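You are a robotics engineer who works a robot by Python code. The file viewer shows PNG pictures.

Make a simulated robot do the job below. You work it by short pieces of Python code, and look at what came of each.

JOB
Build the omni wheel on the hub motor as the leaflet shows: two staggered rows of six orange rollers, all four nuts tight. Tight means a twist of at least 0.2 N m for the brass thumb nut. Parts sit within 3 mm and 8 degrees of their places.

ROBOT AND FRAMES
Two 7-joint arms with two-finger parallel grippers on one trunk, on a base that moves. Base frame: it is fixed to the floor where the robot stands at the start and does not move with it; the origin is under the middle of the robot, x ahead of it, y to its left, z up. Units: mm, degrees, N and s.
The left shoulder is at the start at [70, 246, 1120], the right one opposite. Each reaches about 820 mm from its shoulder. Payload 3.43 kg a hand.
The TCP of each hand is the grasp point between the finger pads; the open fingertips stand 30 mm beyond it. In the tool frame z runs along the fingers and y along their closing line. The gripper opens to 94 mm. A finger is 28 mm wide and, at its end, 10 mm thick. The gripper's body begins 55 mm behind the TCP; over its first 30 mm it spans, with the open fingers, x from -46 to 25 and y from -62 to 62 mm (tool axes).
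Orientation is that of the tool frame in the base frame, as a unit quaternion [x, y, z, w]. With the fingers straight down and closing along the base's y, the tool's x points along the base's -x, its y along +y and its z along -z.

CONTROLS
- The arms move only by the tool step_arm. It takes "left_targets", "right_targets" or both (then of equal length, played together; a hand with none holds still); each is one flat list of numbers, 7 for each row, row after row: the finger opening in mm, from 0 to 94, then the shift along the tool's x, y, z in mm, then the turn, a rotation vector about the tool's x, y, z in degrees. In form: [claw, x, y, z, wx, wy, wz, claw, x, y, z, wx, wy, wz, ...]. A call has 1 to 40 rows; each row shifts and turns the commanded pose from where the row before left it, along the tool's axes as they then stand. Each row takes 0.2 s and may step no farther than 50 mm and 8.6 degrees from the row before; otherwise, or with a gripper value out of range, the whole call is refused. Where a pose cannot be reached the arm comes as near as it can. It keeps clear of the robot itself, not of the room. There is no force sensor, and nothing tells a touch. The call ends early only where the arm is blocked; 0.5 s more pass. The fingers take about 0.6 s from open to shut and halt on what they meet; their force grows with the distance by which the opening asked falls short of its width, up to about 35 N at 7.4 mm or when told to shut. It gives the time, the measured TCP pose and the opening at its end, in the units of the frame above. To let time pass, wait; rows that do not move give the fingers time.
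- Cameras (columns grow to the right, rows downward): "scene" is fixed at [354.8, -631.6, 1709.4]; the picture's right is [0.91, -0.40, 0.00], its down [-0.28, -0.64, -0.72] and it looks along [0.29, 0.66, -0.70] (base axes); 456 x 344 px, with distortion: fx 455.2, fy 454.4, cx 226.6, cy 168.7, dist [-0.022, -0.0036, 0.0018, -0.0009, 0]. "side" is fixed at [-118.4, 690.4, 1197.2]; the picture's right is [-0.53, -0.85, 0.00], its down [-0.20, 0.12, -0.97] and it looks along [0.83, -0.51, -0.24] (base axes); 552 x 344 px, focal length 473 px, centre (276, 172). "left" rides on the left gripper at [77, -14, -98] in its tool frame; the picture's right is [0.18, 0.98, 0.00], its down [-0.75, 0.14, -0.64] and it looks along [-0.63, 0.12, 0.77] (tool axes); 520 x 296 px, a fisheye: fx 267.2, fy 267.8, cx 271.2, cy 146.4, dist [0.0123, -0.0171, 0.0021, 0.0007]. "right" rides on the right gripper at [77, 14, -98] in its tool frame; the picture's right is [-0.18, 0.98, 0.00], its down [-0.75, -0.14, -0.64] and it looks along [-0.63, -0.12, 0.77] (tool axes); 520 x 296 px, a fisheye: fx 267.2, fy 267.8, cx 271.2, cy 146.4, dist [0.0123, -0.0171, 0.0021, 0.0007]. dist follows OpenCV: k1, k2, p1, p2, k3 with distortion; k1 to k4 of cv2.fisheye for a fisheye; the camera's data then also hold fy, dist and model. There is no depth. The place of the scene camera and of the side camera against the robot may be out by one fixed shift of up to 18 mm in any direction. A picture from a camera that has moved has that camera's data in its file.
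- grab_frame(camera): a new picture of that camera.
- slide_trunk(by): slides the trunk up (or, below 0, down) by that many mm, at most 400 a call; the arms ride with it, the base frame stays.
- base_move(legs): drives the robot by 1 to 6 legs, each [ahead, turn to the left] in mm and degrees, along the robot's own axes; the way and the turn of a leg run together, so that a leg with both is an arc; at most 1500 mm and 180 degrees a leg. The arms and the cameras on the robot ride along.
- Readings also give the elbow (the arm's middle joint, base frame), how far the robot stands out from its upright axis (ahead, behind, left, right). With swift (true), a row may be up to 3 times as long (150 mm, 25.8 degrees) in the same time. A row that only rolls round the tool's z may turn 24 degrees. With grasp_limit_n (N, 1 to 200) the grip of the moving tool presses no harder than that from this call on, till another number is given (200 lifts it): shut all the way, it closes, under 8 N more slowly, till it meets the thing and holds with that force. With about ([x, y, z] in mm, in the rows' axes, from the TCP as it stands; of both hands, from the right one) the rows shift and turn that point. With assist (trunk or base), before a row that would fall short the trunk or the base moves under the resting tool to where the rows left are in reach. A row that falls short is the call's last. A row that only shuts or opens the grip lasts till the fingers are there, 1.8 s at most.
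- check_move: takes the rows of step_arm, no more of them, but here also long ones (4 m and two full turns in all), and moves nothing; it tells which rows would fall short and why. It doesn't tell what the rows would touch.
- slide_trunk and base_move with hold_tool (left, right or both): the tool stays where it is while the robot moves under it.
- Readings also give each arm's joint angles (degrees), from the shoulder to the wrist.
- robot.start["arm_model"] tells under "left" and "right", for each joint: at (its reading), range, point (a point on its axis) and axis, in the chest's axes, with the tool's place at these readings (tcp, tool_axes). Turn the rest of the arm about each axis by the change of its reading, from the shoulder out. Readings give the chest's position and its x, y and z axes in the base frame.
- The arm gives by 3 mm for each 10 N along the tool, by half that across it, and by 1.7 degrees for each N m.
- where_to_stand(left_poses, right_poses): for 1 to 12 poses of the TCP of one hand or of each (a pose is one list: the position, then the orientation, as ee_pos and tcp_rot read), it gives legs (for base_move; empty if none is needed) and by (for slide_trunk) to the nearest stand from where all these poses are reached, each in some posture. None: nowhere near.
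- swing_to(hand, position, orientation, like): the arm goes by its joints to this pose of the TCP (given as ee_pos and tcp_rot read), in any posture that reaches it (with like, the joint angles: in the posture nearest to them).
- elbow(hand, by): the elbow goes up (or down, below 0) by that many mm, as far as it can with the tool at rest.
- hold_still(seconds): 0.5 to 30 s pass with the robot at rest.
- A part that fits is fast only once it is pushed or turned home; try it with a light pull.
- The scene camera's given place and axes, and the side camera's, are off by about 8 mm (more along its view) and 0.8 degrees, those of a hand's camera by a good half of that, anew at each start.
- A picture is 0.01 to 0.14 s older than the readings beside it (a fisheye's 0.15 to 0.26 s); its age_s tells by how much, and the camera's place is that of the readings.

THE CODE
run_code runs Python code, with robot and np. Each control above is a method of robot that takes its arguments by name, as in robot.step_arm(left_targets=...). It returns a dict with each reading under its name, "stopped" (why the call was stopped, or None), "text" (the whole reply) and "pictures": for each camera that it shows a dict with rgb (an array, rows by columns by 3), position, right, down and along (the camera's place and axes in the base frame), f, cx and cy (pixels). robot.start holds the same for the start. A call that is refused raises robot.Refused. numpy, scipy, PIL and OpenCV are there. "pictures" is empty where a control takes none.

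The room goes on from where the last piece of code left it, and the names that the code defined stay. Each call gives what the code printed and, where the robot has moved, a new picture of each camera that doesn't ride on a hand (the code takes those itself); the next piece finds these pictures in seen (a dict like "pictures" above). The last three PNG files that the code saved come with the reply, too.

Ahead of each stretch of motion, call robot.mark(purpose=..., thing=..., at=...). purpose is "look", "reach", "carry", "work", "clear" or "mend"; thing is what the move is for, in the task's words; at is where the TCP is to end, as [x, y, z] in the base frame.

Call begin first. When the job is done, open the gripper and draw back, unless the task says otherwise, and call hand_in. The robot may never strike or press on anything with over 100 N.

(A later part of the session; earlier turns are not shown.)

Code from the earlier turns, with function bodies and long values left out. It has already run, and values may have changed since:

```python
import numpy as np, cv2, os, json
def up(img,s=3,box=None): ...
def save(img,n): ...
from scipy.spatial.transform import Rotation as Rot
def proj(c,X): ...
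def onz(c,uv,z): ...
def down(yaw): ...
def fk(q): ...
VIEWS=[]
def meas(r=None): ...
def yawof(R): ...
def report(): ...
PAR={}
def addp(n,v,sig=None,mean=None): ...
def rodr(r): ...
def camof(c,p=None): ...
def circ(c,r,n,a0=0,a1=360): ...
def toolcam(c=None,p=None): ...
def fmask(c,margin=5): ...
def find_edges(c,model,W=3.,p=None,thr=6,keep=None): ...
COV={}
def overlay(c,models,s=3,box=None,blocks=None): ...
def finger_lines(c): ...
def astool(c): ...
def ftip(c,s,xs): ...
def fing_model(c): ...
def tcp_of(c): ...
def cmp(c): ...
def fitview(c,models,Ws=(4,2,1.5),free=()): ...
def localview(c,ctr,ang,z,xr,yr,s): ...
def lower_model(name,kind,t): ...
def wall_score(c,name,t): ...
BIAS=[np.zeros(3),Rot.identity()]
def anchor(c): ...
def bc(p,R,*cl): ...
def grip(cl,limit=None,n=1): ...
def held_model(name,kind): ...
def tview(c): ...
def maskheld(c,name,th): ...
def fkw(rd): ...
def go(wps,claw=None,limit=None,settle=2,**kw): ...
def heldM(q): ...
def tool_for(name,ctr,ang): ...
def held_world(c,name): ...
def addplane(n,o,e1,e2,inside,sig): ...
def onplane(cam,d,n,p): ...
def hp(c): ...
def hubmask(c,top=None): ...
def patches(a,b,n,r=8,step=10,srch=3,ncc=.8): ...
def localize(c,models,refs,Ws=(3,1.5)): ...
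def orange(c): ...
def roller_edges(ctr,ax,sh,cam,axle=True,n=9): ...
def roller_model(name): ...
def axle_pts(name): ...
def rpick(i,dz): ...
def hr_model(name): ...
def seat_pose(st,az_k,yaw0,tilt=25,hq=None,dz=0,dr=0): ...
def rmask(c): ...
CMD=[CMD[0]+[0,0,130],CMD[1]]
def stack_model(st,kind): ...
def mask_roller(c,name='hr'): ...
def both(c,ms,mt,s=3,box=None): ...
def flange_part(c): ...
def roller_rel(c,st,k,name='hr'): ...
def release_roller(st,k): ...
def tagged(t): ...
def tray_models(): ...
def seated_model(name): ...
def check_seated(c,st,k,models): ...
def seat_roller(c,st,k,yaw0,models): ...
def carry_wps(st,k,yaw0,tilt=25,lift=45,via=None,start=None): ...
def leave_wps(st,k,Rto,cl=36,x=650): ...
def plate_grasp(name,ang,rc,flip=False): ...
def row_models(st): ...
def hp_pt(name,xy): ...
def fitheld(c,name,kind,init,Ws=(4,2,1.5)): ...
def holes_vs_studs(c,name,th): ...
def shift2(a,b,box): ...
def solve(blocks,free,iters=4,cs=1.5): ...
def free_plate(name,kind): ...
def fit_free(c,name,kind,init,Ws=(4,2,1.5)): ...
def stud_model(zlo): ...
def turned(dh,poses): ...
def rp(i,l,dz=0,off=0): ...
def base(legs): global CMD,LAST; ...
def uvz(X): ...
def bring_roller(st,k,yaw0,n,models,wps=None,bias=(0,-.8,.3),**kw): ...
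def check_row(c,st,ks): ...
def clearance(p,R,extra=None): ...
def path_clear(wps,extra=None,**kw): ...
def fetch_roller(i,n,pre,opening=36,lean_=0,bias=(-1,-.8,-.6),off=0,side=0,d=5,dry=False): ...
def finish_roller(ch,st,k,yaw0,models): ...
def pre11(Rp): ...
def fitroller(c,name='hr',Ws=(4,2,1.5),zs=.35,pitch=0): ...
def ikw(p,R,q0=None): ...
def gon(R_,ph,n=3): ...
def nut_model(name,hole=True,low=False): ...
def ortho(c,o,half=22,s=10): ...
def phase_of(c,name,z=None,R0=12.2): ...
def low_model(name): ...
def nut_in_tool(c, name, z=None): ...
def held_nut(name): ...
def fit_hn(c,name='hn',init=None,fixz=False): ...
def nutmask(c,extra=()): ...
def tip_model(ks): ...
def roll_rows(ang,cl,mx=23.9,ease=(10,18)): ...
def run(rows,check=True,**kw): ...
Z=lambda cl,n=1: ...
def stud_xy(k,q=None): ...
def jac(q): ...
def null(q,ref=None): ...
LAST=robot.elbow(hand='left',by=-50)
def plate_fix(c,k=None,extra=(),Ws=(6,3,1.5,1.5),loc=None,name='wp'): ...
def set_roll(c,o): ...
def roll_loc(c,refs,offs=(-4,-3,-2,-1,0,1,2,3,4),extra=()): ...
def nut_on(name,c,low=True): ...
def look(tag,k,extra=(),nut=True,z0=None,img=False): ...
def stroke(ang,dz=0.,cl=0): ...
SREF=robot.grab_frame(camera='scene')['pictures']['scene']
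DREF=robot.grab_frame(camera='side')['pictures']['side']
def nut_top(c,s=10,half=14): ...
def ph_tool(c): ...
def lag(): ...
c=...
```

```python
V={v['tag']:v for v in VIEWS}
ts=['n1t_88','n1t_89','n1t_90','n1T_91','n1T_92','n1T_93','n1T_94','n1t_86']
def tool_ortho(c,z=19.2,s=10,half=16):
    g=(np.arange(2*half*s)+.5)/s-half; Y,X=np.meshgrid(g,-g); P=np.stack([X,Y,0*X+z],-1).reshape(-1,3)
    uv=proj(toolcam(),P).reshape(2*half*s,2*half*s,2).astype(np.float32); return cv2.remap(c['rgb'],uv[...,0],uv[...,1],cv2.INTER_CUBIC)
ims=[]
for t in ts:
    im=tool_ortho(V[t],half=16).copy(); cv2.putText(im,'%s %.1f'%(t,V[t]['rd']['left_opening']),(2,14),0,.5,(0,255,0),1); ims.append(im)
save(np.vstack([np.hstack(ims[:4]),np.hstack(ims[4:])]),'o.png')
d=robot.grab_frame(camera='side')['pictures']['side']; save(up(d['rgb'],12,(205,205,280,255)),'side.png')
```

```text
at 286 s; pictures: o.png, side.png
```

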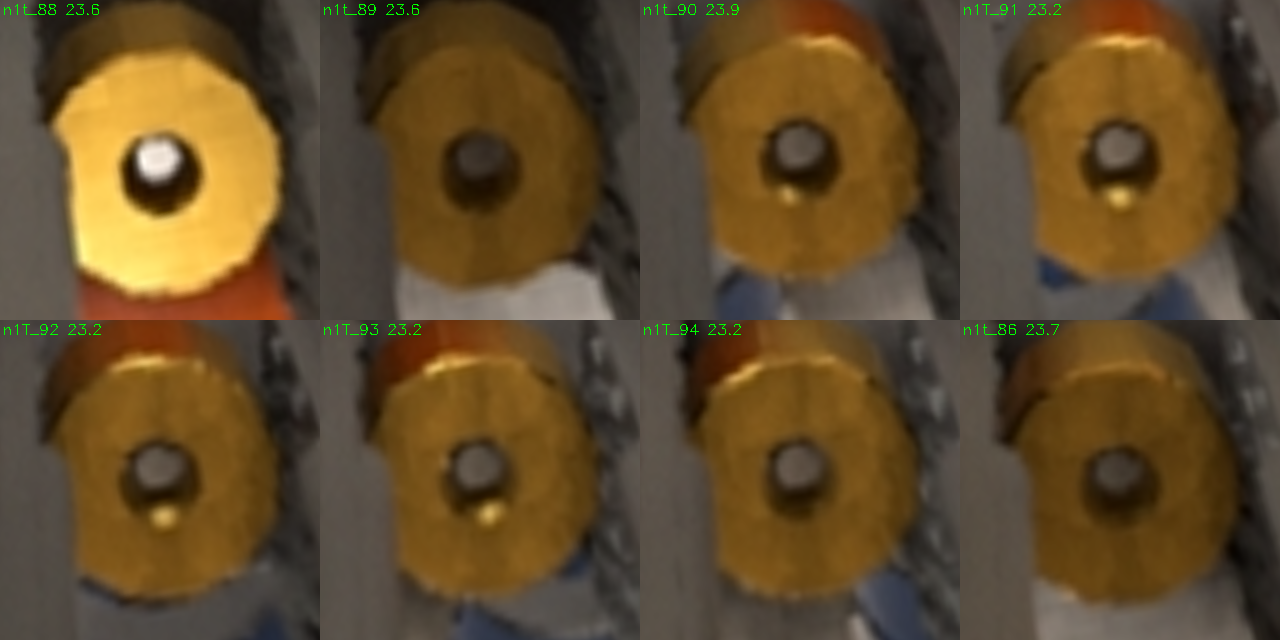

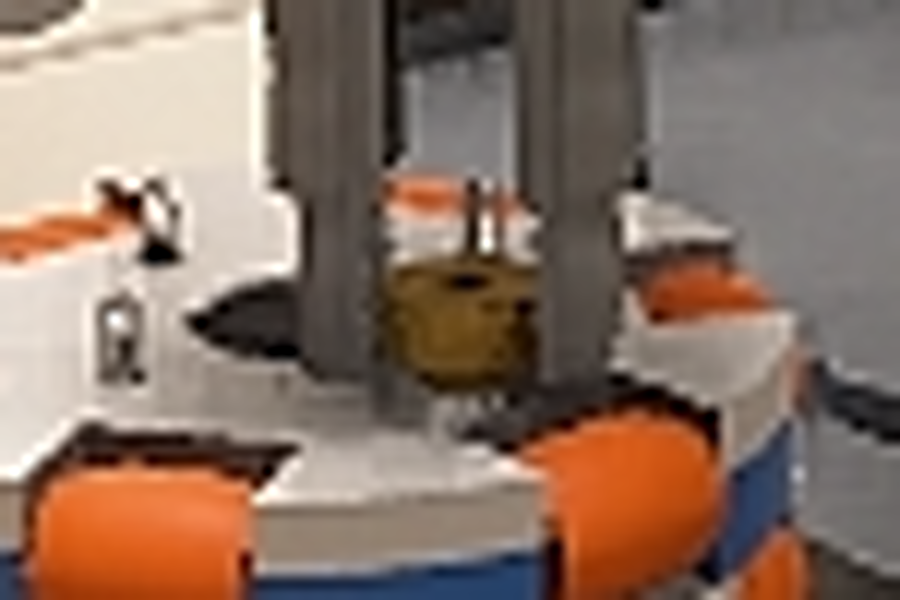

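```python
run([[0,0,0,0,0,0,x] for x in (6,11,10,5)]+Z(0,3))
c=look('n1T',2,img=False); print('in tool',ph_tool(c),'lag',lag())
def strip(ts):
    V={v['tag']:v for v in VIEWS}; ims=[]
    for t in ts:
        im=tool_ortho(V[t],half=16).copy(); cv2.putText(im,'%s %.1f'%(t,V[t]['rd']['left_opening']),(2,14),0,.5,(0,255,0),1); ims.append(im)
    save(np.hstack(ims),'o.png')
strip([v['tag'] for v in VIEWS[-4:]])
```

```text
t 287.9 tcp [587.5 324.8 930. ] err [-0.8  0.3  0.7] rot err [-0.17  0.57  0.18] yaw -65.7 open 23.1 q [111.3, 37.9, -72.1, 115.2, 104.3, -64.5, -158.9] chest z 1242.8 stopped None
n1T_95 104 0.25 plate [621.18 333.35  13.87] tcp above plate 33.29 z vis-cmd 1.1 axis-stud [0.07 0.22] stud in tool [-0.17 -0.16] tilt [-0.21 -0.12]
   nut top above plate 14.09 in tool z 19.2 phase 13.1 xy [0.03 0.07] tilt [3.  1.5] 40 0.34
in tool 2.6 lag 0.18
at 288 s; pictures: scene, side, o.png
```

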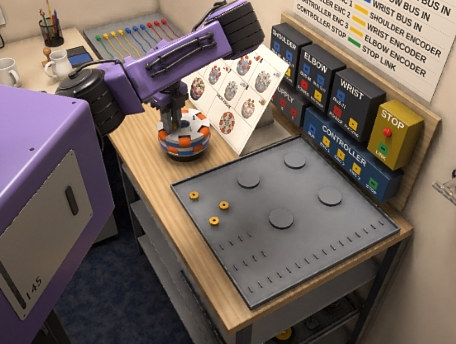

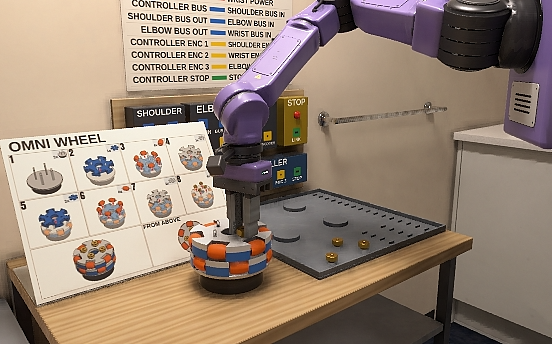

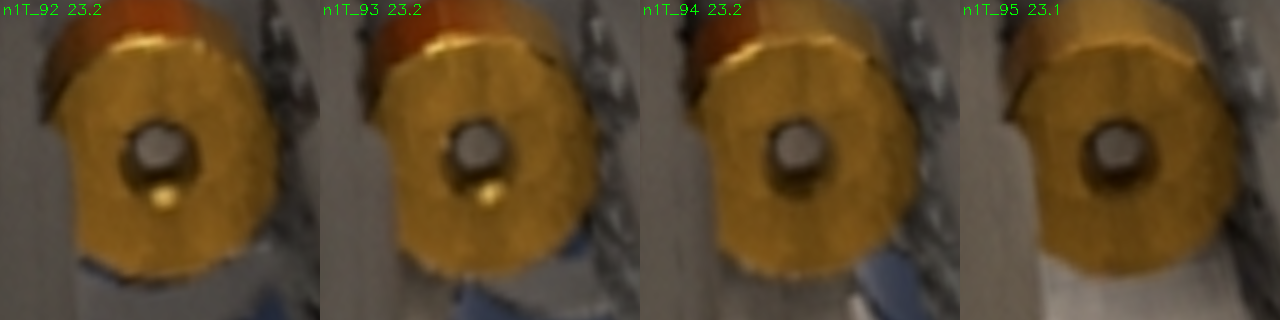

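```python
def rel_yaw(c): return round(yawof(tcp_of(c)[1])-c['wp'][2],2)
print([(v['tag'],round((rel_yaw(v)-yawof(v['cmd'][1])+14.1+180)%360-180,2)) for v in VIEWS if 'wp' in v])
c0=c
run([[33,0,0,0,0,0,0]]+Z(33,2))
c=look('n1o',2,img=False); print('in tool',ph_tool(c),'lag',lag(),'rel yaw',rel_yaw(c0),rel_yaw(c))
strip([v['tag'] for v in VIEWS[-3:]])
```

```text
[('n1t_74', np.float64(3.33)), ('n1re_75', np.float64(-0.24)), ('n1re_76', np.float64(-0.22)), ('n1re_77', np.float64(-0.15)), ('n1t_78', np.float64(0.03)), ('n1t_79', np.float64(2.17)), ('n1t_80', np.float64(-1.17)), ('n1t_81', np.float64(0.36)), ('n1t_82', np.float64(-0.92)), ('n1t_83', np.float64(-0.17)), ('n1t_84', np.float64(-0.44)), ('n1t_85', np.float64(1.05)), ('n1t_86', np.float64(1.13)), ('n1t_87', np.float64(-0.61)), ('n1t_88', np.float64(0.19)), ('n1t_89', np.float64(1.25)), ('n1t_90', np.float64(1.28)), ('n1T_91', np.float64(0.29)), ('n1T_92', np.float64(0.03)), ('n1T_93', np.float64(0.11)), ('n1T_94', np.float64(0.36)), ('n1T_95', np.float64(0.38))]
t 289.3 tcp [587.8 326.7 931.7] err [-0.5  2.2  2.4] rot err [-0.23  0.48  0.08] yaw -65.8 open 33.3 q [111.3, 37.9, -72.2, 115.1, 104.2, -64.6, -158.7] chest z 1242.8 stopped None
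n1o_96 103 0.28 plate [621.71 333.17  13.91] tcp above plate 34.1 z vis-cmd 1.91 axis-stud [0.58 1.18] stud in tool [-0.83 -1.01] tilt [-0.17 -0.11]
   nut top above plate 13.89 in tool z 20.21 phase 14.3 xy [0.06 0.01] tilt [ 2.9 -0.9] 56 0.39
in tool 4.1 lag 0.08 rel yaw -79.56 -79.75
at 289 s; pictures: scene, side, o.png
```

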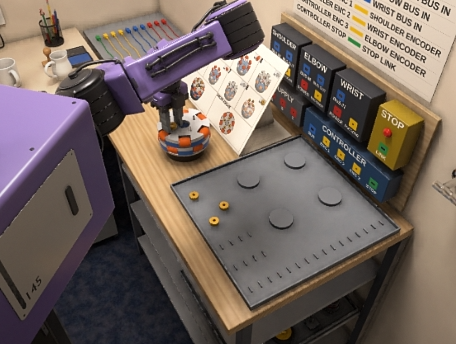

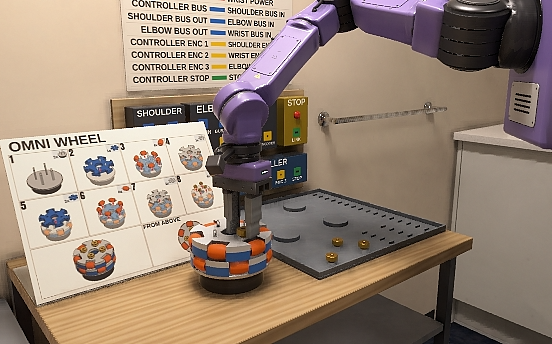

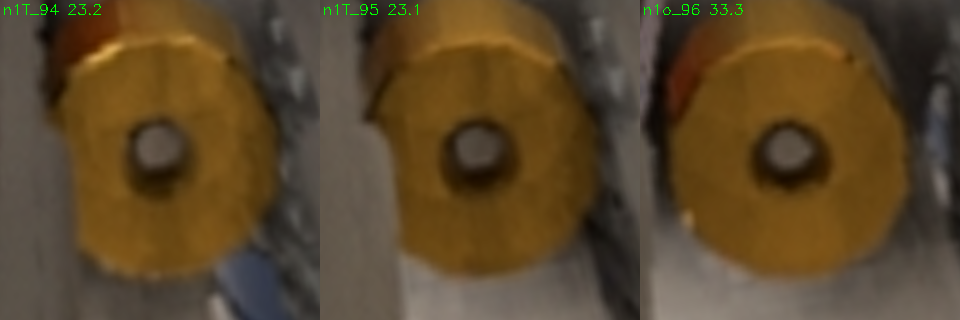

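```python
dd=CMD[1].inv().apply([-.3,-.6,0])
run([[33,*dd,0,0,0]]+stroke(-303,0,33)+Z(33,1)+[[0,0,0,0,0,0,0]],grasp_limit_n=200)
tags=[]
for a in (45,45,45):
    run([[0,0,0,0,0,0,x] for x in (7,13,13,8,4)]+Z(0,3))
    c=look('n1T',2,img=False); print('in tool',ph_tool(c),'lag',lag(),round((rel_yaw(c)-yawof(c['cmd'][1])+14.1+180)%360-180,2)); tags.append(c['tag'])
    if abs(c['wp'][2]-14.0)>1.2 or abs(ph_tool(c))>8 or lag()>.75 or LAST['left_opening']>23.45: break
strip(tags)
```

```text
t 293.9 tcp [586.4 324.8 930.2] err [-1.6  0.9  0.9] rot err [ 0.02  0.37 -0.09] yaw -122.9 open 23.3 q [125.0, 41.1, -74.8, 115.5, 92.4, -52.1, 141.4] chest z 1246.1 stopped None
t 295.6 tcp [586.7 325.1 931.6] err [-1.3  1.2  2.3] rot err [0.01 0.2  0.35] yaw -167.5 open 23.5 q [124.0, 40.9, -74.8, 115.4, 93.4, -53.2, 96.9] chest z 1245.6 stopped None
n1T_97 80 0.24 plate [621.95 333.8   14.  ] tcp above plate 34.17 z vis-cmd 1.98 axis-stud [-0.02  0.51] stud in tool [-0.09  0.5 ] tilt [0.17 0.13]
   nut top above plate 14.89 in tool z 19.28 phase 16.8 xy [-0.05  0.52] tilt [ 1.5 -2. ] 44 0.17
in tool -11.7 lag 0.35 0.38
at 296 s; pictures: scene, side, o.png
```

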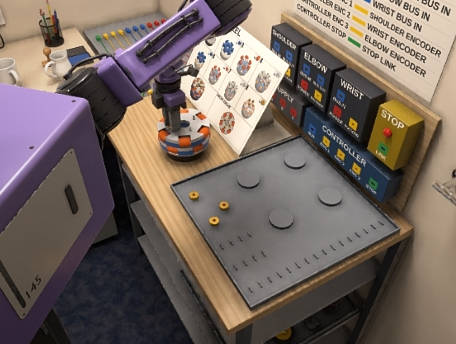

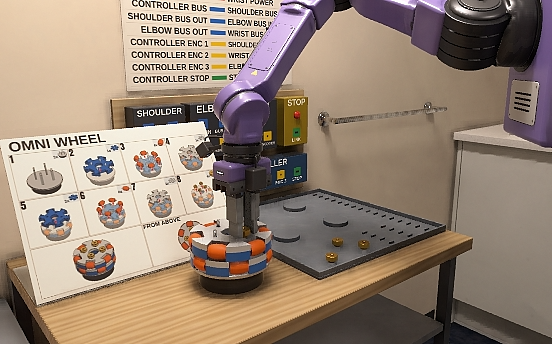

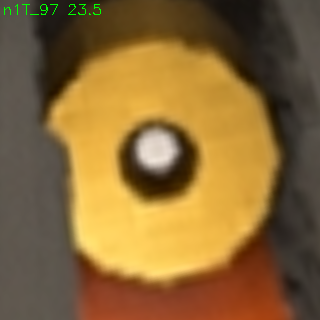

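```python
run([[0,0,0,0,0,0,x] for x in (7,13,13,8,4)]+Z(0,3))
c=look('n1T',2,img=False); print('in tool',ph_tool(c),'lag',lag(),round((rel_yaw(c)-yawof(c['cmd'][1])+14.1+180)%360-180,2)); tags.append(c['tag'])
strip(tags)
```

```text
t 297.8 tcp [586.4 325.2 931.6] err [-1.6  1.3  2.3] rot err [-0.2   0.2   0.79] yaw 148.0 open 23.3 q [123.9, 40.9, -75.1, 115.3, 93.4, -53.9, 52.6] chest z 1244.0 stopped None
n1T_98 87 0.32 plate [621.07 333.75  14.05] tcp above plate 34.58 z vis-cmd 2.39 axis-stud [-1.03  0.93] stud in tool [1.36 0.25] tilt [ 0.08 -0.19]
   nut top above plate 15.24 in tool z 19.34 phase 20.4 xy [0.15 0.16] tilt [1.5 0.5] 38 0.3
in tool 6.4 lag 0.79 0.89
at 298 s; pictures: scene, side, o.png
```

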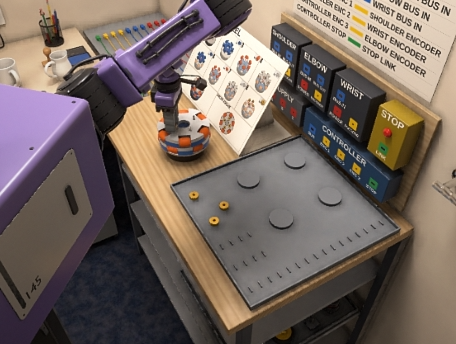

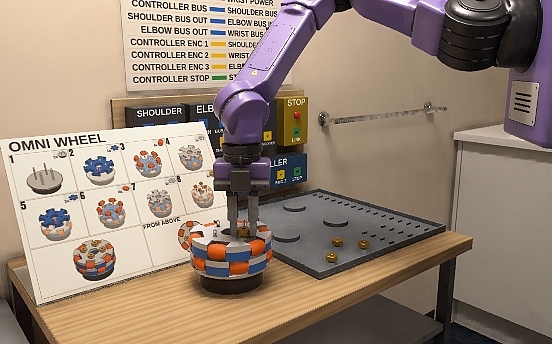

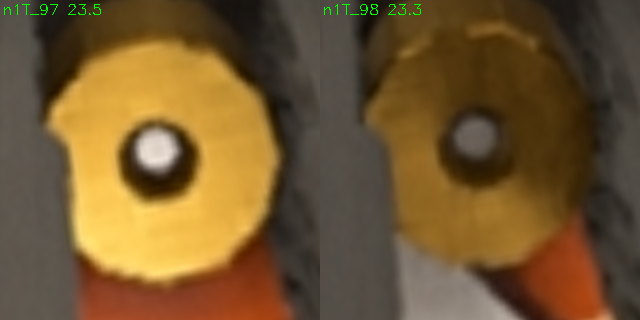

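```python
robot.mark(purpose='clear',thing='first brass thumb nut',at=[586.5,325.,965.])
run([[34,0,0,0,0,0,0]],check=False)
PAR['zn'][0]=820.3
BIAS[0]=np.array([-1.8,0.5,1.8]); 
def Rcmd(yaw):   # commanded orientation that comes out upright
    return Rot.from_rotvec([0.05,-0.35,0],degrees=True)*down(yaw)
def Pcmd(p): return np.array(p,float)-BIAS[0]
N2=np.array([577.2,130.2]); yawp=172.
wps=[(CMD[0]+[0,0,32],CMD[1],34),([590,235,955],Rcmd(160),38),(Pcmd([*N2,898]),Rcmd(yawp),38),(Pcmd([*N2,862]),Rcmd(yawp),38)]
robot.mark(purpose='reach',thing='second brass thumb nut',at=[float(N2[0]),float(N2[1]),840.])
go(wps,blend=14,vend=6,settle=3)
c=tagged('n2pre'); cn2=c; save(up(c['rgb'],2),'o.png')
```

```text
t 298.4 tcp [586.3 325.9 929.8] err [-1.7  2.   0.5] rot err [-0.2   0.2  -0.15] yaw 147.0 open 34.3 q [123.9, 41.0, -74.9, 115.3, 93.5, -53.8, 51.6] chest z 1243.9 stopped None
t 301.2 tcp [576.1 132.  860.8] err [-2.9  2.3  0.6] rot err [-0.16  0.47 -0.26] yaw 171.7 open 37.7 q [118.9, 26.0, -41.7, 134.1, 128.3, -34.0, 53.9] chest z 1248.3 stopped None
at 301 s; pictures: scene, side, o.png
```

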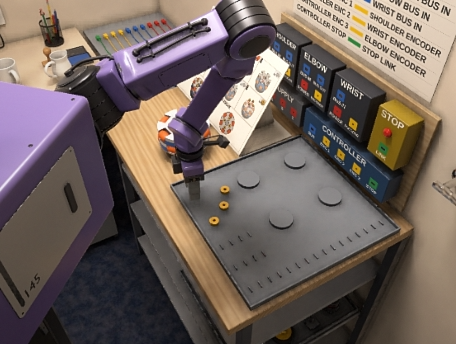

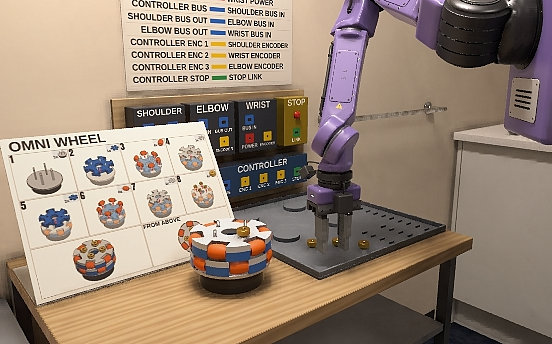

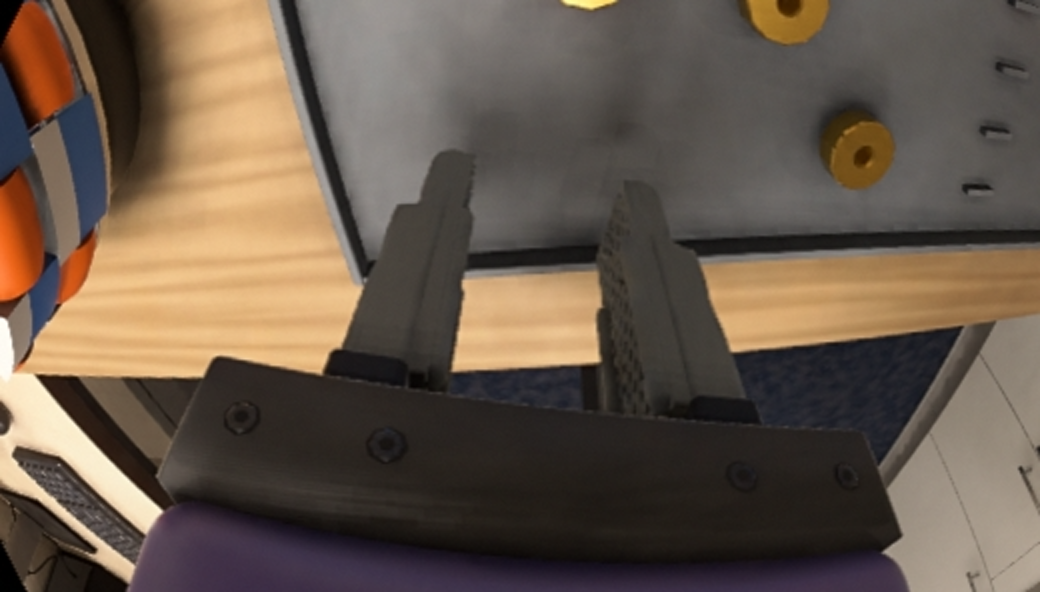

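```python
s=robot.grab_frame(camera='scene')['pictures']['scene']; d=robot.grab_frame(camera='side')['pictures']['side']
s=dict(s,tag='s'); d=dict(d,tag='d')
def blobs(c,box):
    im=c['rgb'].astype(float); m=((im[...,0]>1.6*im[...,2]+25)&(im[...,1]>1.3*im[...,2]+10)&(im[...,1]>.55*im[...,0])&(im[...,2]<.42*im[...,0])).astype(np.uint8); k=np.zeros_like(m); k[box[1]:box[3],box[0]:box[2]]=1
    n,l,st,ce=cv2.connectedComponentsWithStats(m*k); return [(ce[i],st[i,4]) for i in range(1,n) if st[i,4]>8]
for uv,a in blobs(s,(180,170,260,235)): print(uv.round(1),a,onz(camof(s),[uv],818.5).round(1))
for uv,a in blobs(dict(SREF,tag='s'),(180,170,260,235)): print('before',uv.round(1),a,onz(camof(s),[uv],818.5).round(1))
save(np.hstack([up(s['rgb'],8,(165,165,245,235)),up(d['rgb'],8,(295,210,385,280))]),'o.png')
print(onz(camof(cn2),[[295,4]],820.3))
```

```text
[224.5 190.3] 42 [[660.2 114.3 818.5]]
[223.3 206.1] 48 [[636.3  63.6 818.5]]
[213.8 221.5] 53 [[595.1  25.5 818.5]]
before [193.6 195.8] 48 [[577.  126.8 818.5]]
before [223.4 206. ] 48 [[636.6  63.8 818.5]]
before [213.8 221.5] 56 [[595.1  25.5 818.5]]
[[631.09037198 120.58990835 820.3       ]]
at 301 s; pictures: o.png
```

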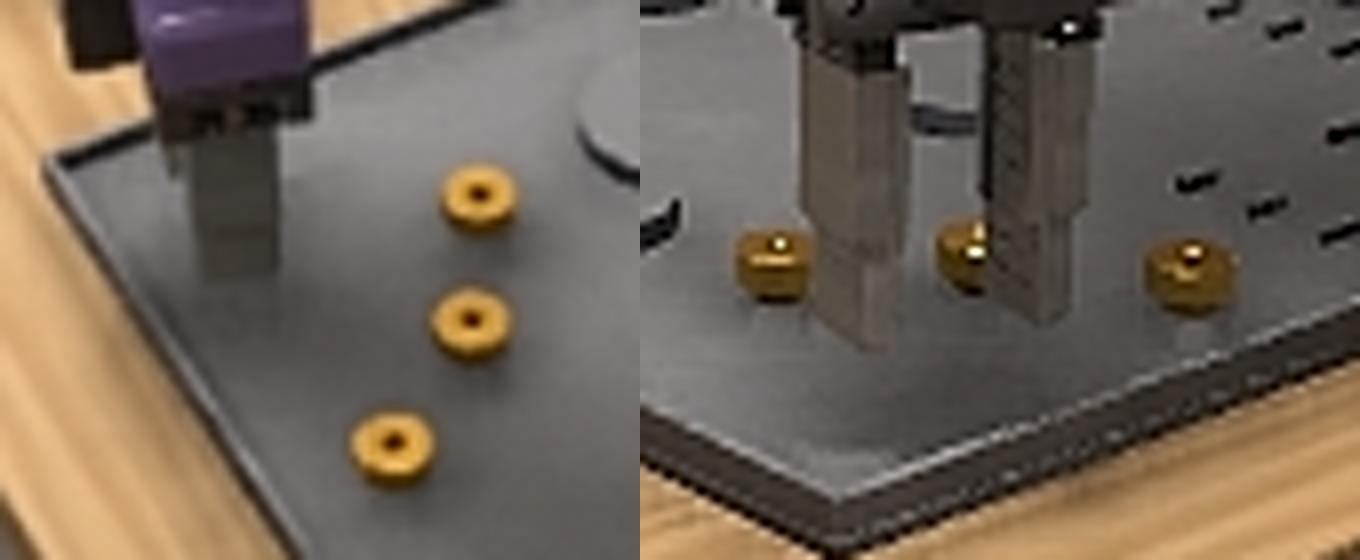

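```python
import time
time.sleep(.6)
r=robot.grab_frame(camera='scene'); s=dict(r['pictures']['scene'],tag='s'); print(r.get('clock'),r['text'][:200])
for uv,a in blobs(s,(180,170,270,235)): print(uv.round(1),a,onz(camof(s),[uv],818.5).round(1))
c=tagged('n2pre'); cn2=c; save(up(c['rgb'],2),'o.png')
```

```text
None taken
[224.5 190.3] 42 [[660.2 114.3 818.5]]
[223.2 206.2] 47 [[636.   63.5 818.5]]
[213.8 221.5] 53 [[595.1  25.5 818.5]]
at 301 s; pictures: o.png
```

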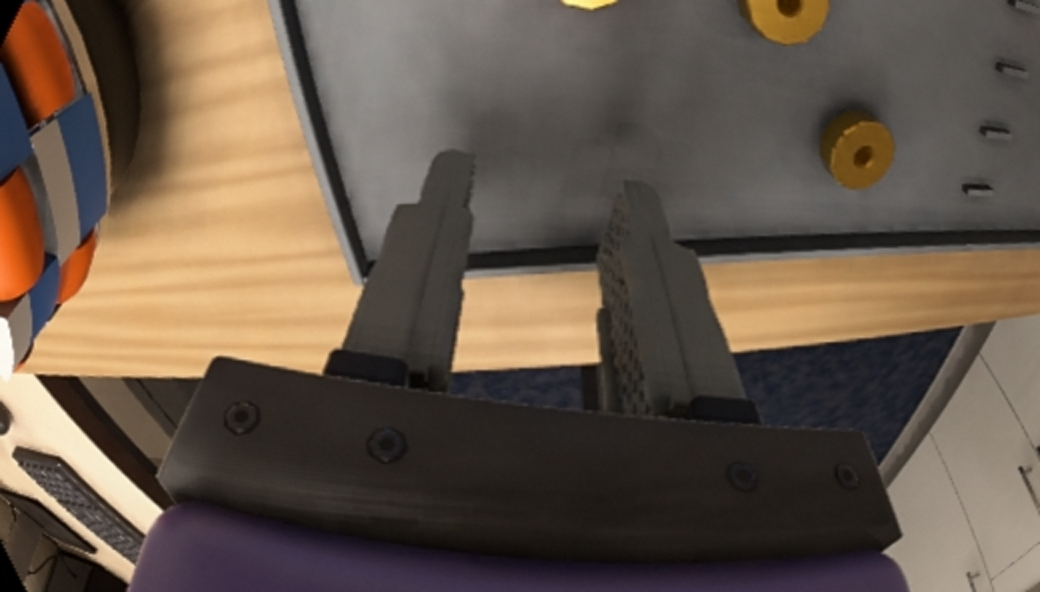

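```python
N2=np.array([660.4,117.8])
robot.mark(purpose='reach',thing='second brass thumb nut',at=[float(N2[0]),float(N2[1]),840.])
go([(Pcmd([620,124,868]),Rcmd(yawp),38),(Pcmd([*N2,862]),Rcmd(yawp),38)],vend=6,settle=3)
c=tagged('n2pre'); cn2=c; save(up(c['rgb'],2),'o.png')
s=dict(robot.grab_frame(camera='scene')['pictures']['scene'],tag='s')
for uv,a in blobs(s,(180,170,270,235)): print(uv.round(1),a,onz(camof(s),[uv],818.5).round(1))
```

```text
t 303.0 tcp [659.  117.8 860.9] err [-3.2  0.5  0.7] rot err [-0.16  0.47 -0.26] yaw 171.7 open 37.7 q [124.3, 28.1, -39.1, 121.6, 95.4, -21.3, 81.9] chest z 1248.3 stopped None
[223.8 206. ] 46 [[637.6  63.6 818.5]]
[213.8 221.4] 48 [[595.1  25.6 818.5]]
at 303 s; pictures: scene, side, o.png
```

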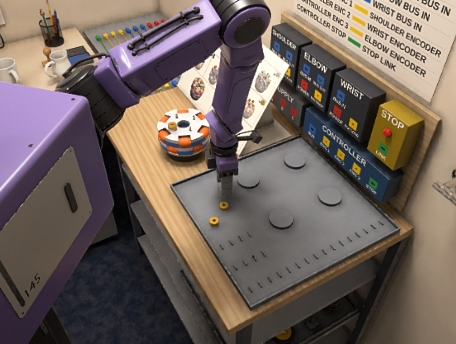

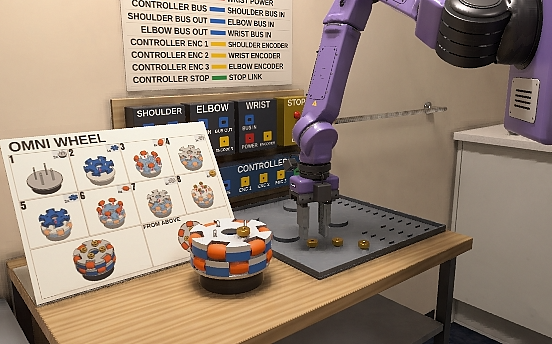

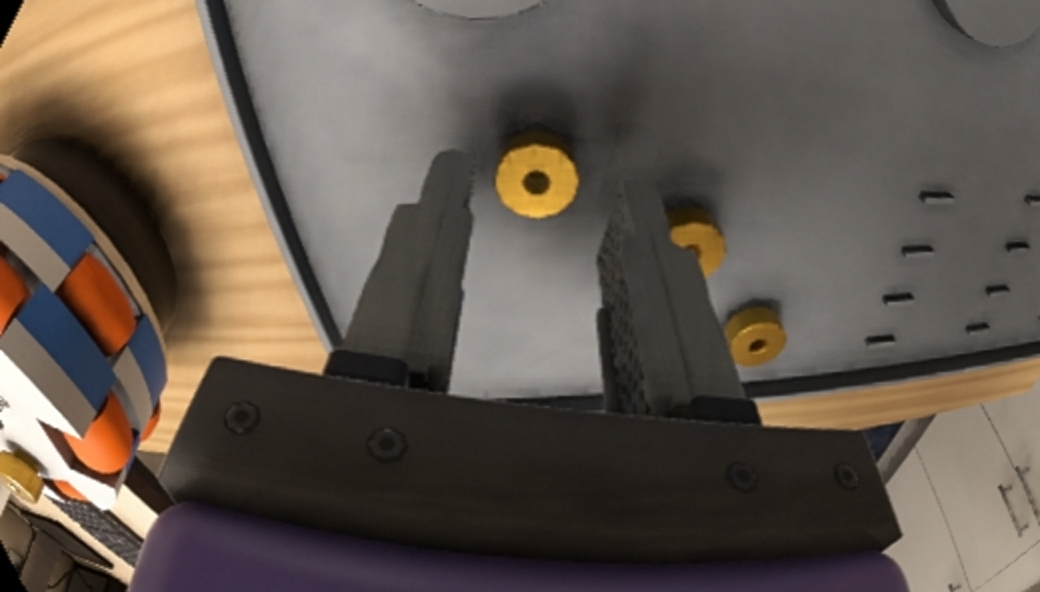

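```python
def tool_nut(name):
    def f(p,cam):
        q=p[name]; X,T=gon(p['shn'][0],q[3]); X2,T2=circ([0,0,0],p['shn'][1],12); M=rodr([q[4],q[5],0])
        X3,T3=circ([0,0,p['shn'][2]],12.2,8,-50,30)
        return np.r_[X,X2,X3]@M.T+q[:3],np.r_[T,T2,T3]@M.T
    return f
def nut_tool(c,z0,sz=1.,name='hn'):
    t=tview(c); t['mask']=fmask(c,1); res=[]
    for ph in (0,10,20):
        addp(name,[0,0,z0,ph,0,0],[4,4,sz,30,1,1])
        for W in (6,3,1.5,1.5):
            B=find_edges(t,tool_nut(name),W); s=solve([B],[name],3)
        res.append((s[1]/np.sqrt(s[0]),s,PAR[name].copy(),COV[name].copy()))
    r=min(res,key=lambda r:r[0]); PAR[name]=r[2]; print('nut in tool',r[2].round(2),'+-',r[3][:4].round(2),r[1][0],round(r[1][1],2)); return r[2]
for t,z0 in (('n1pre_67',46.5),('n1at_68',19),('n1grip_69',19),('n1hov_70',19),('n1in_72',19),('n1t_74',19),('n1t_78',19.8),('n1t_88',17.2),('n1T_92',19.2),('n1t_87',18.5)):
    v={v['tag']:v for v in VIEWS}[t]; print(t,v['rd']['left_ee_pos'][2],end=' '); nut_tool(v,z0,3.)
print(); nut_tool(cn2,40.6,3.); q=nut_tool(cn2,40.6,.7)
save(overlay(astool(cn2),[tool_nut('hn')],6,(225,50,315,125)),'o.png')
vs=[v for v in VIEWS if v['tag'].startswith('n2pre')]; vs=[vs[0],vs[-1]]
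for v in vs: v['mask']=fmask(v,1)
for W in (6,3,1.5):
    B=[find_edges(v,nut_model(nm),W) for nm in('N3','N4') for v in vs]; s=solve(B,['N3','N4'],3)
print(s,PAR['N3'],PAR['N4'])
```

```text
n1pre_67 868.1 nut in tool [ 1.44 -1.03 45.1  12.86 -0.68  0.29] +- [0.26 0.07 0.53 1.83] 56 0.27
n1at_68 839.1 nut in tool [ 0.61 -0.17 18.73 13.56  0.35  0.01] +- [0.25 0.07 0.4  1.74] 56 0.29
n1grip_69 838.9 nut in tool [  1.52  -0.16  17.91 -13.68  -0.76  -0.45] +- [0.32 0.1  0.52 2.38] 38 0.43
n1hov_70 946.0 nut in tool [ 0.73 -0.18 18.87 14.51 -0.73  2.56] +- [0.34 0.11 0.57 2.47] 33 0.35
n1in_72 940.9 nut in tool [ 0.86  0.02 18.66 18.23 -0.31  2.44] +- [0.34 0.1  0.57 2.46] 36 0.4
n1t_74 937.9 nut in tool [ 0.76  0.1  18.99 15.25  1.04  1.56] +- [0.32 0.09 0.53 2.51] 42 0.36
n1t_78 934.2 nut in tool [-0.17 -0.02 20.33 12.37  0.33  2.05] +- [0.36 0.1  0.58 2.29] 42 0.31
n1t_88 929.8 nut in tool [-0.72 -0.02 18.2  -1.86  0.21  1.18] +- [0.34 0.09 0.55 2.31] 40 0.29
n1T_92 930.0 nut in tool [-0.27  0.21 19.96  5.13  0.96 -0.56] +- [0.31 0.09 0.53 2.18] 40 0.27
n1t_87 930.4 nut in tool [-0.41  0.31 18.87 15.94 -0.32  2.02] +- [0.28 0.08 0.45 1.83] 49 0.41

nut in tool [ 1.82 -1.35 41.55 30.8   0.04  1.04] +- [0.27 0.07 0.54 1.76] 56 0.27
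nut in tool [ 1.92 -1.39 41.31  2.73  0.08  1.51] +- [0.22 0.07 0.42 1.84] 56 0.3
(122, np.float64(0.4533778595398028)) [640.44976896  68.59966245  15.95307849] [598.68502652  30.70443573  10.8833497 ]
at 303 s; pictures: o.png
```

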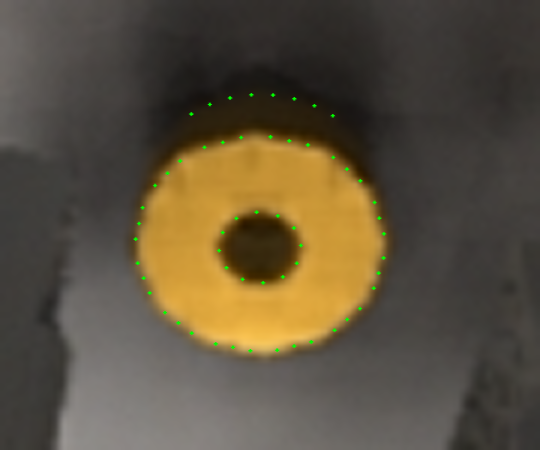

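```python
def rel_move(c,dt):   # shift given in the true tool axes -> world
    return tcp_of(c)[1].apply(dt)
dw=rel_move(cn2,[2.1,-1.4,21.6+.3])
go([(CMD[0]+dw*[1,1,.55],CMD[1],35),(CMD[0]+dw,CMD[1],34)],v=10,acc=6,vend=2,blend=3)
c=tagged('n2at'); q=nut_tool(c,19.6,2.)
```

```text
t 304.4 tcp [663.2 120.1 838.9] err [-1.3  1.7  0.6] rot err [-0.16  0.47 -0.26] yaw 171.7 open 34.7 q [120.0, 30.8, -36.1, 117.9, 98.9, -20.6, 78.5] chest z 1250.4 stopped None
nut in tool [-1.4   1.13 19.72 31.08 -0.14  0.47] +- [0.27 0.07 0.43 1.67] 56 0.31
at 304 s; pictures: scene, side
```

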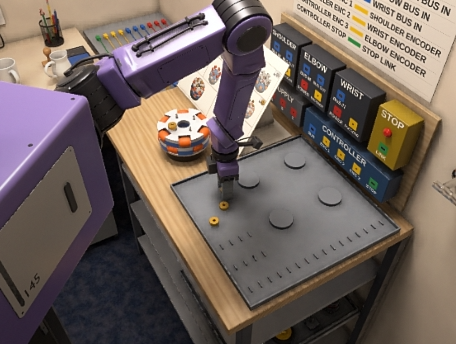

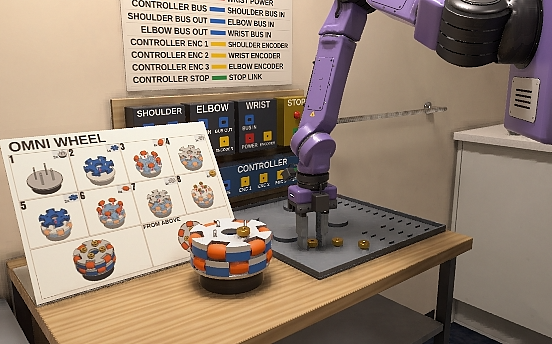

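```python
run([[34,-1.0,.8,0,0,0,0],[0,0,0,0,0,0,0]],check=False,grasp_limit_n=20)
c=tagged('n2grip'); q=nut_tool(c,19.6,2.)
assert 22.5<LAST['left_opening']<24.5
k=0; sx=stud_xy(0,[621.5,333.5,14.05]); y0=243.
wps=[(CMD[0]+[0,0,40],Rcmd(176)),([660,225,965],Rcmd(210)),(Pcmd([*sx,963]),Rcmd(y0-4)),(Pcmd([*sx,947]),Rcmd(y0))]
print(path_clear(wps,blend=20))
robot.mark(purpose='carry',thing='second brass thumb nut',at=[float(sx[0]),float(sx[1]),935.5])
go(wps,blend=20,vend=5,settle=3)
PAR['wp'][:3]=[621.5,333.5,14.05]
c=look('n2hov',0,extra=(2,),nut=False,img=True); q=nut_tool(c,19.6,2.); print(null(np.array(LAST['left_joint angles']))[6],LAST['left_elbow'])
```

```text
t 305.3 tcp [661.4 117.  839.7] err [-2.  -0.7  1.4] rot err [-0.16  0.47 -0.26] yaw 171.7 open 23.7 q [120.0, 30.8, -35.9, 118.3, 99.8, -20.3, 77.5] chest z 1250.5 stopped None
nut in tool [ 0.79 -0.27 18.23  2.45  0.38  1.56] +- [0.32 0.09 0.52 2.26] 41 0.23
(array([ 99.6, 195.4]), 'every row is in reach')
t 308.6 tcp [656.  342.5 946.9] err [-2.2  0.8  1.7] rot err [0.13 0.06 0.03] yaw -117.0 open 23.4 q [127.3, 42.0, -73.5, 102.8, 79.5, -53.0, 165.1] chest z 1250.8 stopped None
n2hov_104 101 0.26 plate [621.45 332.96  13.94] tcp above plate 50.25 z vis-cmd 2.15 axis-stud [0.46 0.45] stud in tool [-0.61 -0.21] tilt [0.2 0.1]
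nut in tool [ 0.36 -0.19 18.82 30.84 -0.88  2.62] +- [0.39 0.1  0.63 2.41] 35 0.34
0.10481890255590853 [632.9, 94.6, 1362.6]
at 309 s; pictures: scene, side, o.png
```

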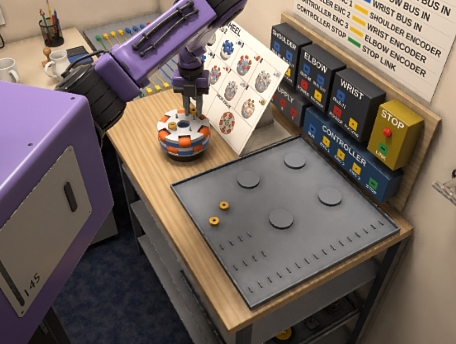

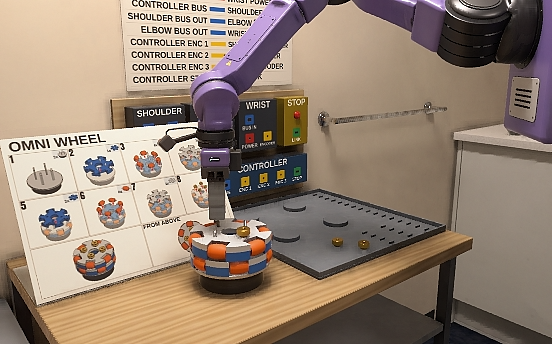

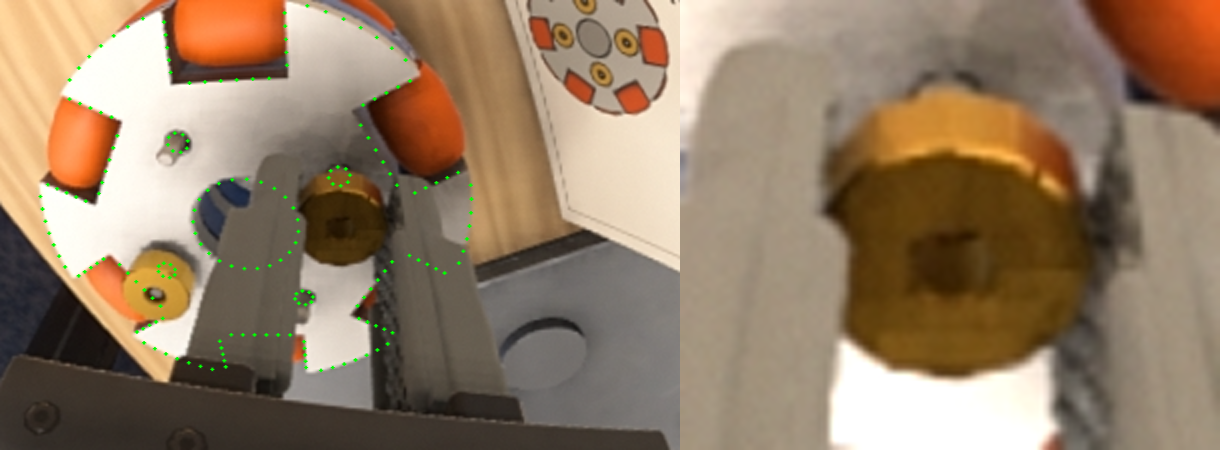

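```python
def elbow_need(target=0.0):
    q=np.array(LAST['left_joint angles']); n=null(q); z0=fk(q)[2][3][2]; sg=-1 if n[6]>target else 1; n=n*sg
    for i in range(200):
        if sg*(n[6]*sg-target)>=0: break
        q=q+.5*n; n=null(q,n)
    return fk(q)[2][3][2]-z0,q
by,qn=elbow_need(); print(by,qn.round(0))
LAST=robot.elbow(hand='left',by=float(by)); report(); print(null(np.array(LAST['left_joint angles']))[6])
c=look('n2hov',0,extra=(2,),nut=False)
def stud_in_tool(c,k):
    p,R=tcp_of(c); return R.inv().apply(np.r_[stud_xy(k,c['wp']),908]-p)
HN=np.array([.9,-.15,17.9])
e=stud_in_tool(c,0)[:2]-HN[:2]; dw=rel_move(c,[*e,0]); dz=c['hz']-(HN[2]+14.1+11.6); print(e,dw,dz)
go([(CMD[0]+[dw[0],dw[1],-(dz-2.5)],CMD[1])],v=2.5,acc=2.5)
c=look('n2hov',0,extra=(2,),nut=False); print(stud_in_tool(c,0)[:2]-HN[:2])
```

```text
-25.30647386932486 [118.  40. -72. 103.  90. -61. 164.]
t 309.6 tcp [655.7 342.4 947.2] err [-2.5  0.7  2. ] rot err [0.13 0.06 0.03] yaw -117.0 open 23.4 q [118.4, 39.8, -72.6, 102.9, 89.4, -60.1, 164.4] chest z 1248.4 stopped None
0.005796172681025987
n2hov_105 102 0.27 plate [620.7  333.2   13.96] tcp above plate 50.0 z vis-cmd 1.9 axis-stud [1.01 0.14] stud in tool [-0.58 -0.83] tilt [0.22 0.1 ]
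[-1.49865746 -0.69995547] [-1.30459165 -1.01681226 -0.00673095] 6.403913615855139
t 310.5 tcp [655.6 342.1 942.3] err [-1.3  1.4  1. ] rot err [0.13 0.06 0.03] yaw -117.0 open 23.4 q [118.3, 40.0, -72.0, 103.1, 89.5, -59.4, 163.8] chest z 1248.4 stopped None
n2hov_106 105 0.34 plate [621.28 333.66  13.96] tcp above plate 46.68 z vis-cmd 2.48 axis-stud [-0.93 -0.85] stud in tool [1.18 0.45] tilt [0.19 0.14]
[0.25650491 0.58401405]
at 311 s; pictures: scene, side
```

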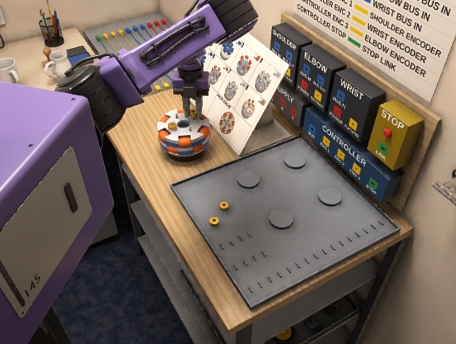

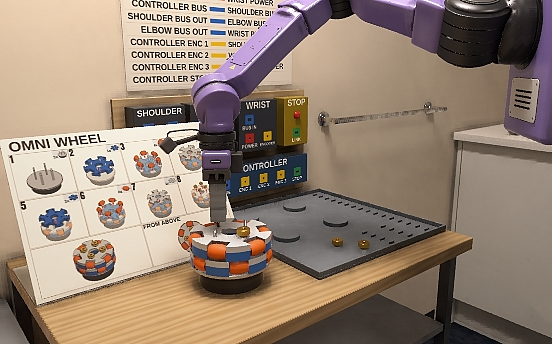

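```python
dw=rel_move(c,[.15,.45,0])
go([(CMD[0]+[dw[0],dw[1],-2],CMD[1]),(CMD[0]+[dw[0],dw[1],-6.5],CMD[1])],v=2.5,acc=2.5,blend=.5)
c=look('n2in',0,extra=(2,),nut=False); print(stud_in_tool(c,0)[:2]-HN[:2],'nut top',c['hz']-HN[2])
if c['hz']-HN[2]<24.2:
    go([(CMD[0]+[0,0,-(c['hz']-HN[2]-19.35)-1.2],CMD[1])],v=2.5,acc=2.5)
    c=look('n2in',0,extra=(2,),img=True,z0=19.4)
```

```text
t 311.6 tcp [656.3 340.4 935.8] err [-1.1 -0.3  1. ] rot err [0.13 0.06 0.03] yaw -117.0 open 23.4 q [117.8, 40.8, -70.9, 102.5, 89.5, -58.5, 163.5] chest z 1248.4 stopped None
n2in_107 98 0.3 plate [621.14 333.57  13.91] tcp above plate 39.88 z vis-cmd 2.19 axis-stud [-0.14 -0.93] stud in tool [ 0.89 -0.3 ] tilt [0.17 0.12]
[-0.0300029  -0.16394448] nut top 21.98200327333334
t 312.5 tcp [656.3 340.9 933.6] err [-1.1  0.2  2.6] rot err [ 0.29  0.02 -0.07] yaw -117.1 open 23.4 q [117.6, 41.1, -70.5, 102.3, 89.5, -58.0, 163.3] chest z 1248.5 stopped None
n2in_108 90 0.31 plate [621.98 333.31  13.7 ] tcp above plate 36.8 z vis-cmd 2.93 axis-stud [-0.56 -0.39] stud in tool [0.61 0.32] tilt [0.27 0.24]
   nut top above plate 18.15 in tool z 18.65 phase 22.2 xy [-0.13  0.23] tilt [ 3.  -1.8] 40 0.51
at 313 s; pictures: scene, side, o.png
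```

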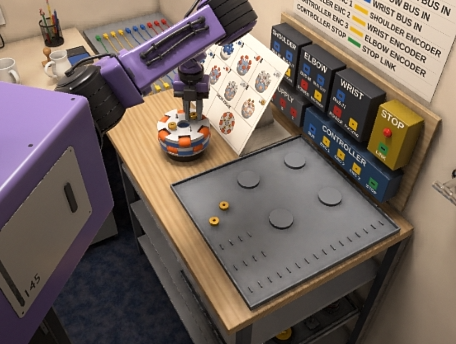

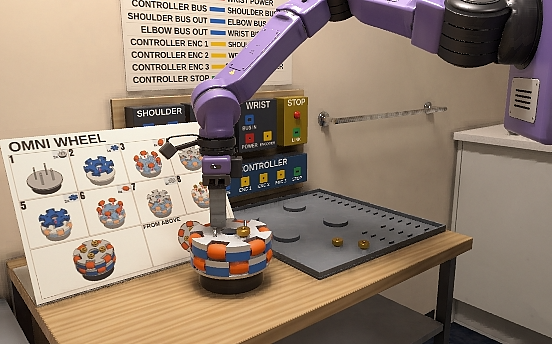

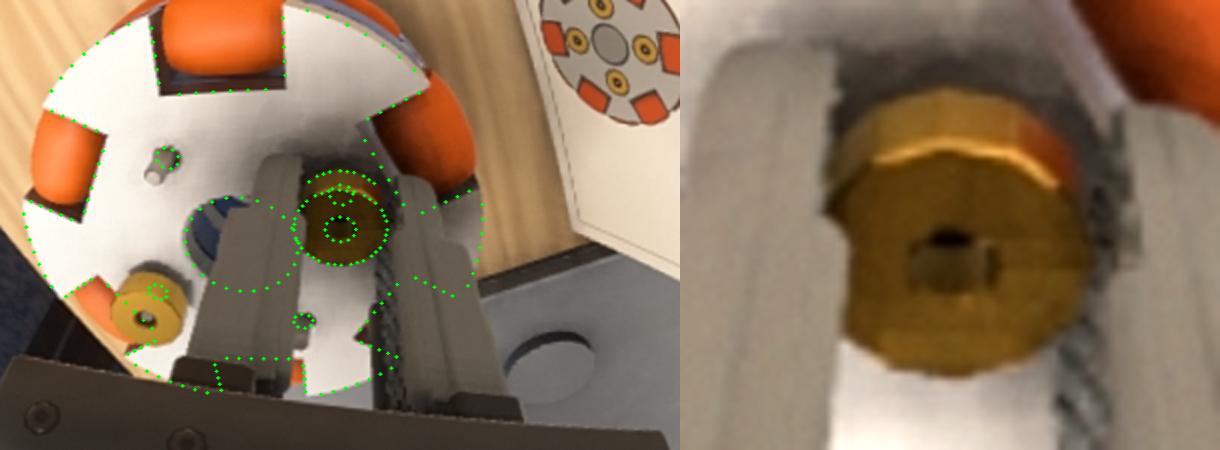

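```python
def cycle(k,extra,ang=330,feed=.9,closed=False,corr=None,limit=20,tag='t'):
    rows=[]
    if corr is not None and np.linalg.norm(corr)>.6: rows+=[[33,*CMD[1].inv().apply(corr),0,0,0]]
    if not closed: rows+=[[0,0,0,0,0,0,0]]
    rows+=stroke(ang,feed)+[[33,0,0,0,0,0,0]]+stroke(-ang,0,33)+Z(33,1)
    run(rows,grasp_limit_n=limit)
    c=look(tag,k,extra=extra,img=True); return c
def corr_of(c,zt=19.3):
    d=np.r_[-c['off']*.7,-(c['hz']-c['no'][2]-zt)*.7]; return np.clip(d,-1.5,1.5)
robot.mark(purpose='work',thing='second brass thumb nut',at=[float(sx[0]),float(sx[1]),930.5])
c=cycle(0,(2,),closed=True,feed=.4,tag='n2t'); print(LAST['left_elbow'],corr_of(c))
```

```text
t 319.8 tcp [655.6 340.6 932.5] err [-1.8 -0.1  1.9] rot err [-0.19  0.13  0.18] yaw -116.8 open 33.1 q [116.3, 41.3, -69.8, 101.9, 90.3, -58.6, 163.7] chest z 1250.6 stopped None
n2t_109 97 0.28 plate [622.37 331.1   16.95] tcp above plate 34.89 z vis-cmd 1.43 axis-stud [-0.5 -0.7] stud in tool [0.85 0.13] tilt [-0.05 -0.05]
   nut top above plate 16.2 in tool z 18.69 phase 23.6 xy [-0.09  0.11] tilt [-2.  -0.3] 56 0.42
[648.5, 75.2, 1331.6] [0.34851641 0.49227659 0.42570479]
at 320 s; pictures: scene, side, o.png
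```

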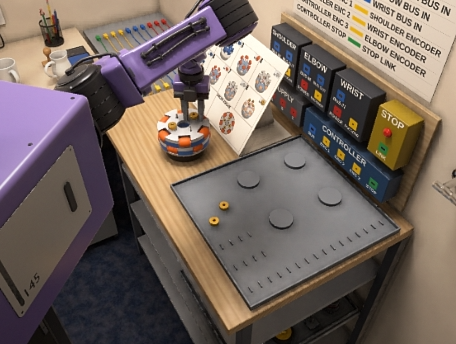

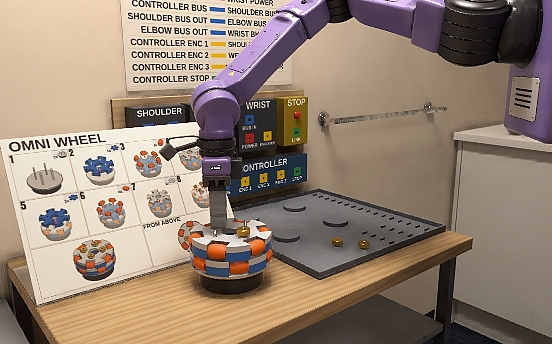

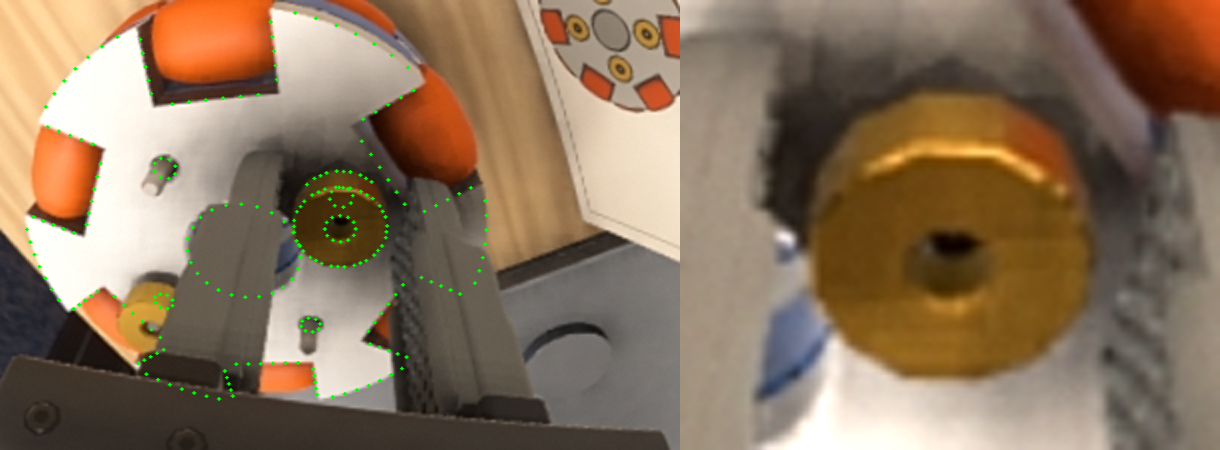

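```python
def hubdiff():
    d=robot.grab_frame(camera='side')['pictures']['side']['rgb']; a=cv2.cvtColor(DREF['rgb'],cv2.COLOR_RGB2GRAY).astype(np.float32); b=cv2.cvtColor(d,cv2.COLOR_RGB2GRAY).astype(np.float32)
    t=a[250:276,205:262]; r=cv2.matchTemplate(b[246:280,197:270],t,cv2.TM_CCOEFF_NORMED); j,i=np.unravel_index(r.argmax(),r.shape)
    f=lambda m,c0,p:.5*(m-p)/(m-2*c0+p)
    return round(i-8+f(r[j,i-1],r[j,i],r[j,i+1]),2) if 0<i<r.shape[1]-1 else 99,round(float(r.max()),3)
print('wheel shift in side picture, px',hubdiff())
c=cycle(0,(2,),corr=corr_of(c),tag='n2t'); print(LAST['left_elbow'],corr_of(c),hubdiff())
```

```text
wheel shift in side picture, px (np.float64(0.06), 0.963)
t 327.8 tcp [656.2 341.8 930.6] err [-1.5  0.7  0.5] rot err [0.17 0.21 0.09] yaw -116.9 open 33.3 q [116.5, 41.6, -69.7, 101.7, 90.0, -58.2, 163.5] chest z 1250.4 stopped None
n2t_110 99 0.27 plate [622.4  330.54  17.19] tcp above plate 33.97 z vis-cmd 0.98 axis-stud [-0.66 -0.01] stud in tool [0.31 0.59] tilt [-0.01  0.16]
   nut top above plate 15.46 in tool z 18.52 phase 26.5 xy [-0.12  0.15] tilt [-1.8 -0.9] 56 0.43
[651.1, 78.4, 1328.6] [0.46511197 0.00522003 0.54661859] (np.float64(0.06), 0.963)
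at 328 s; pictures: scene, side, o.png
```

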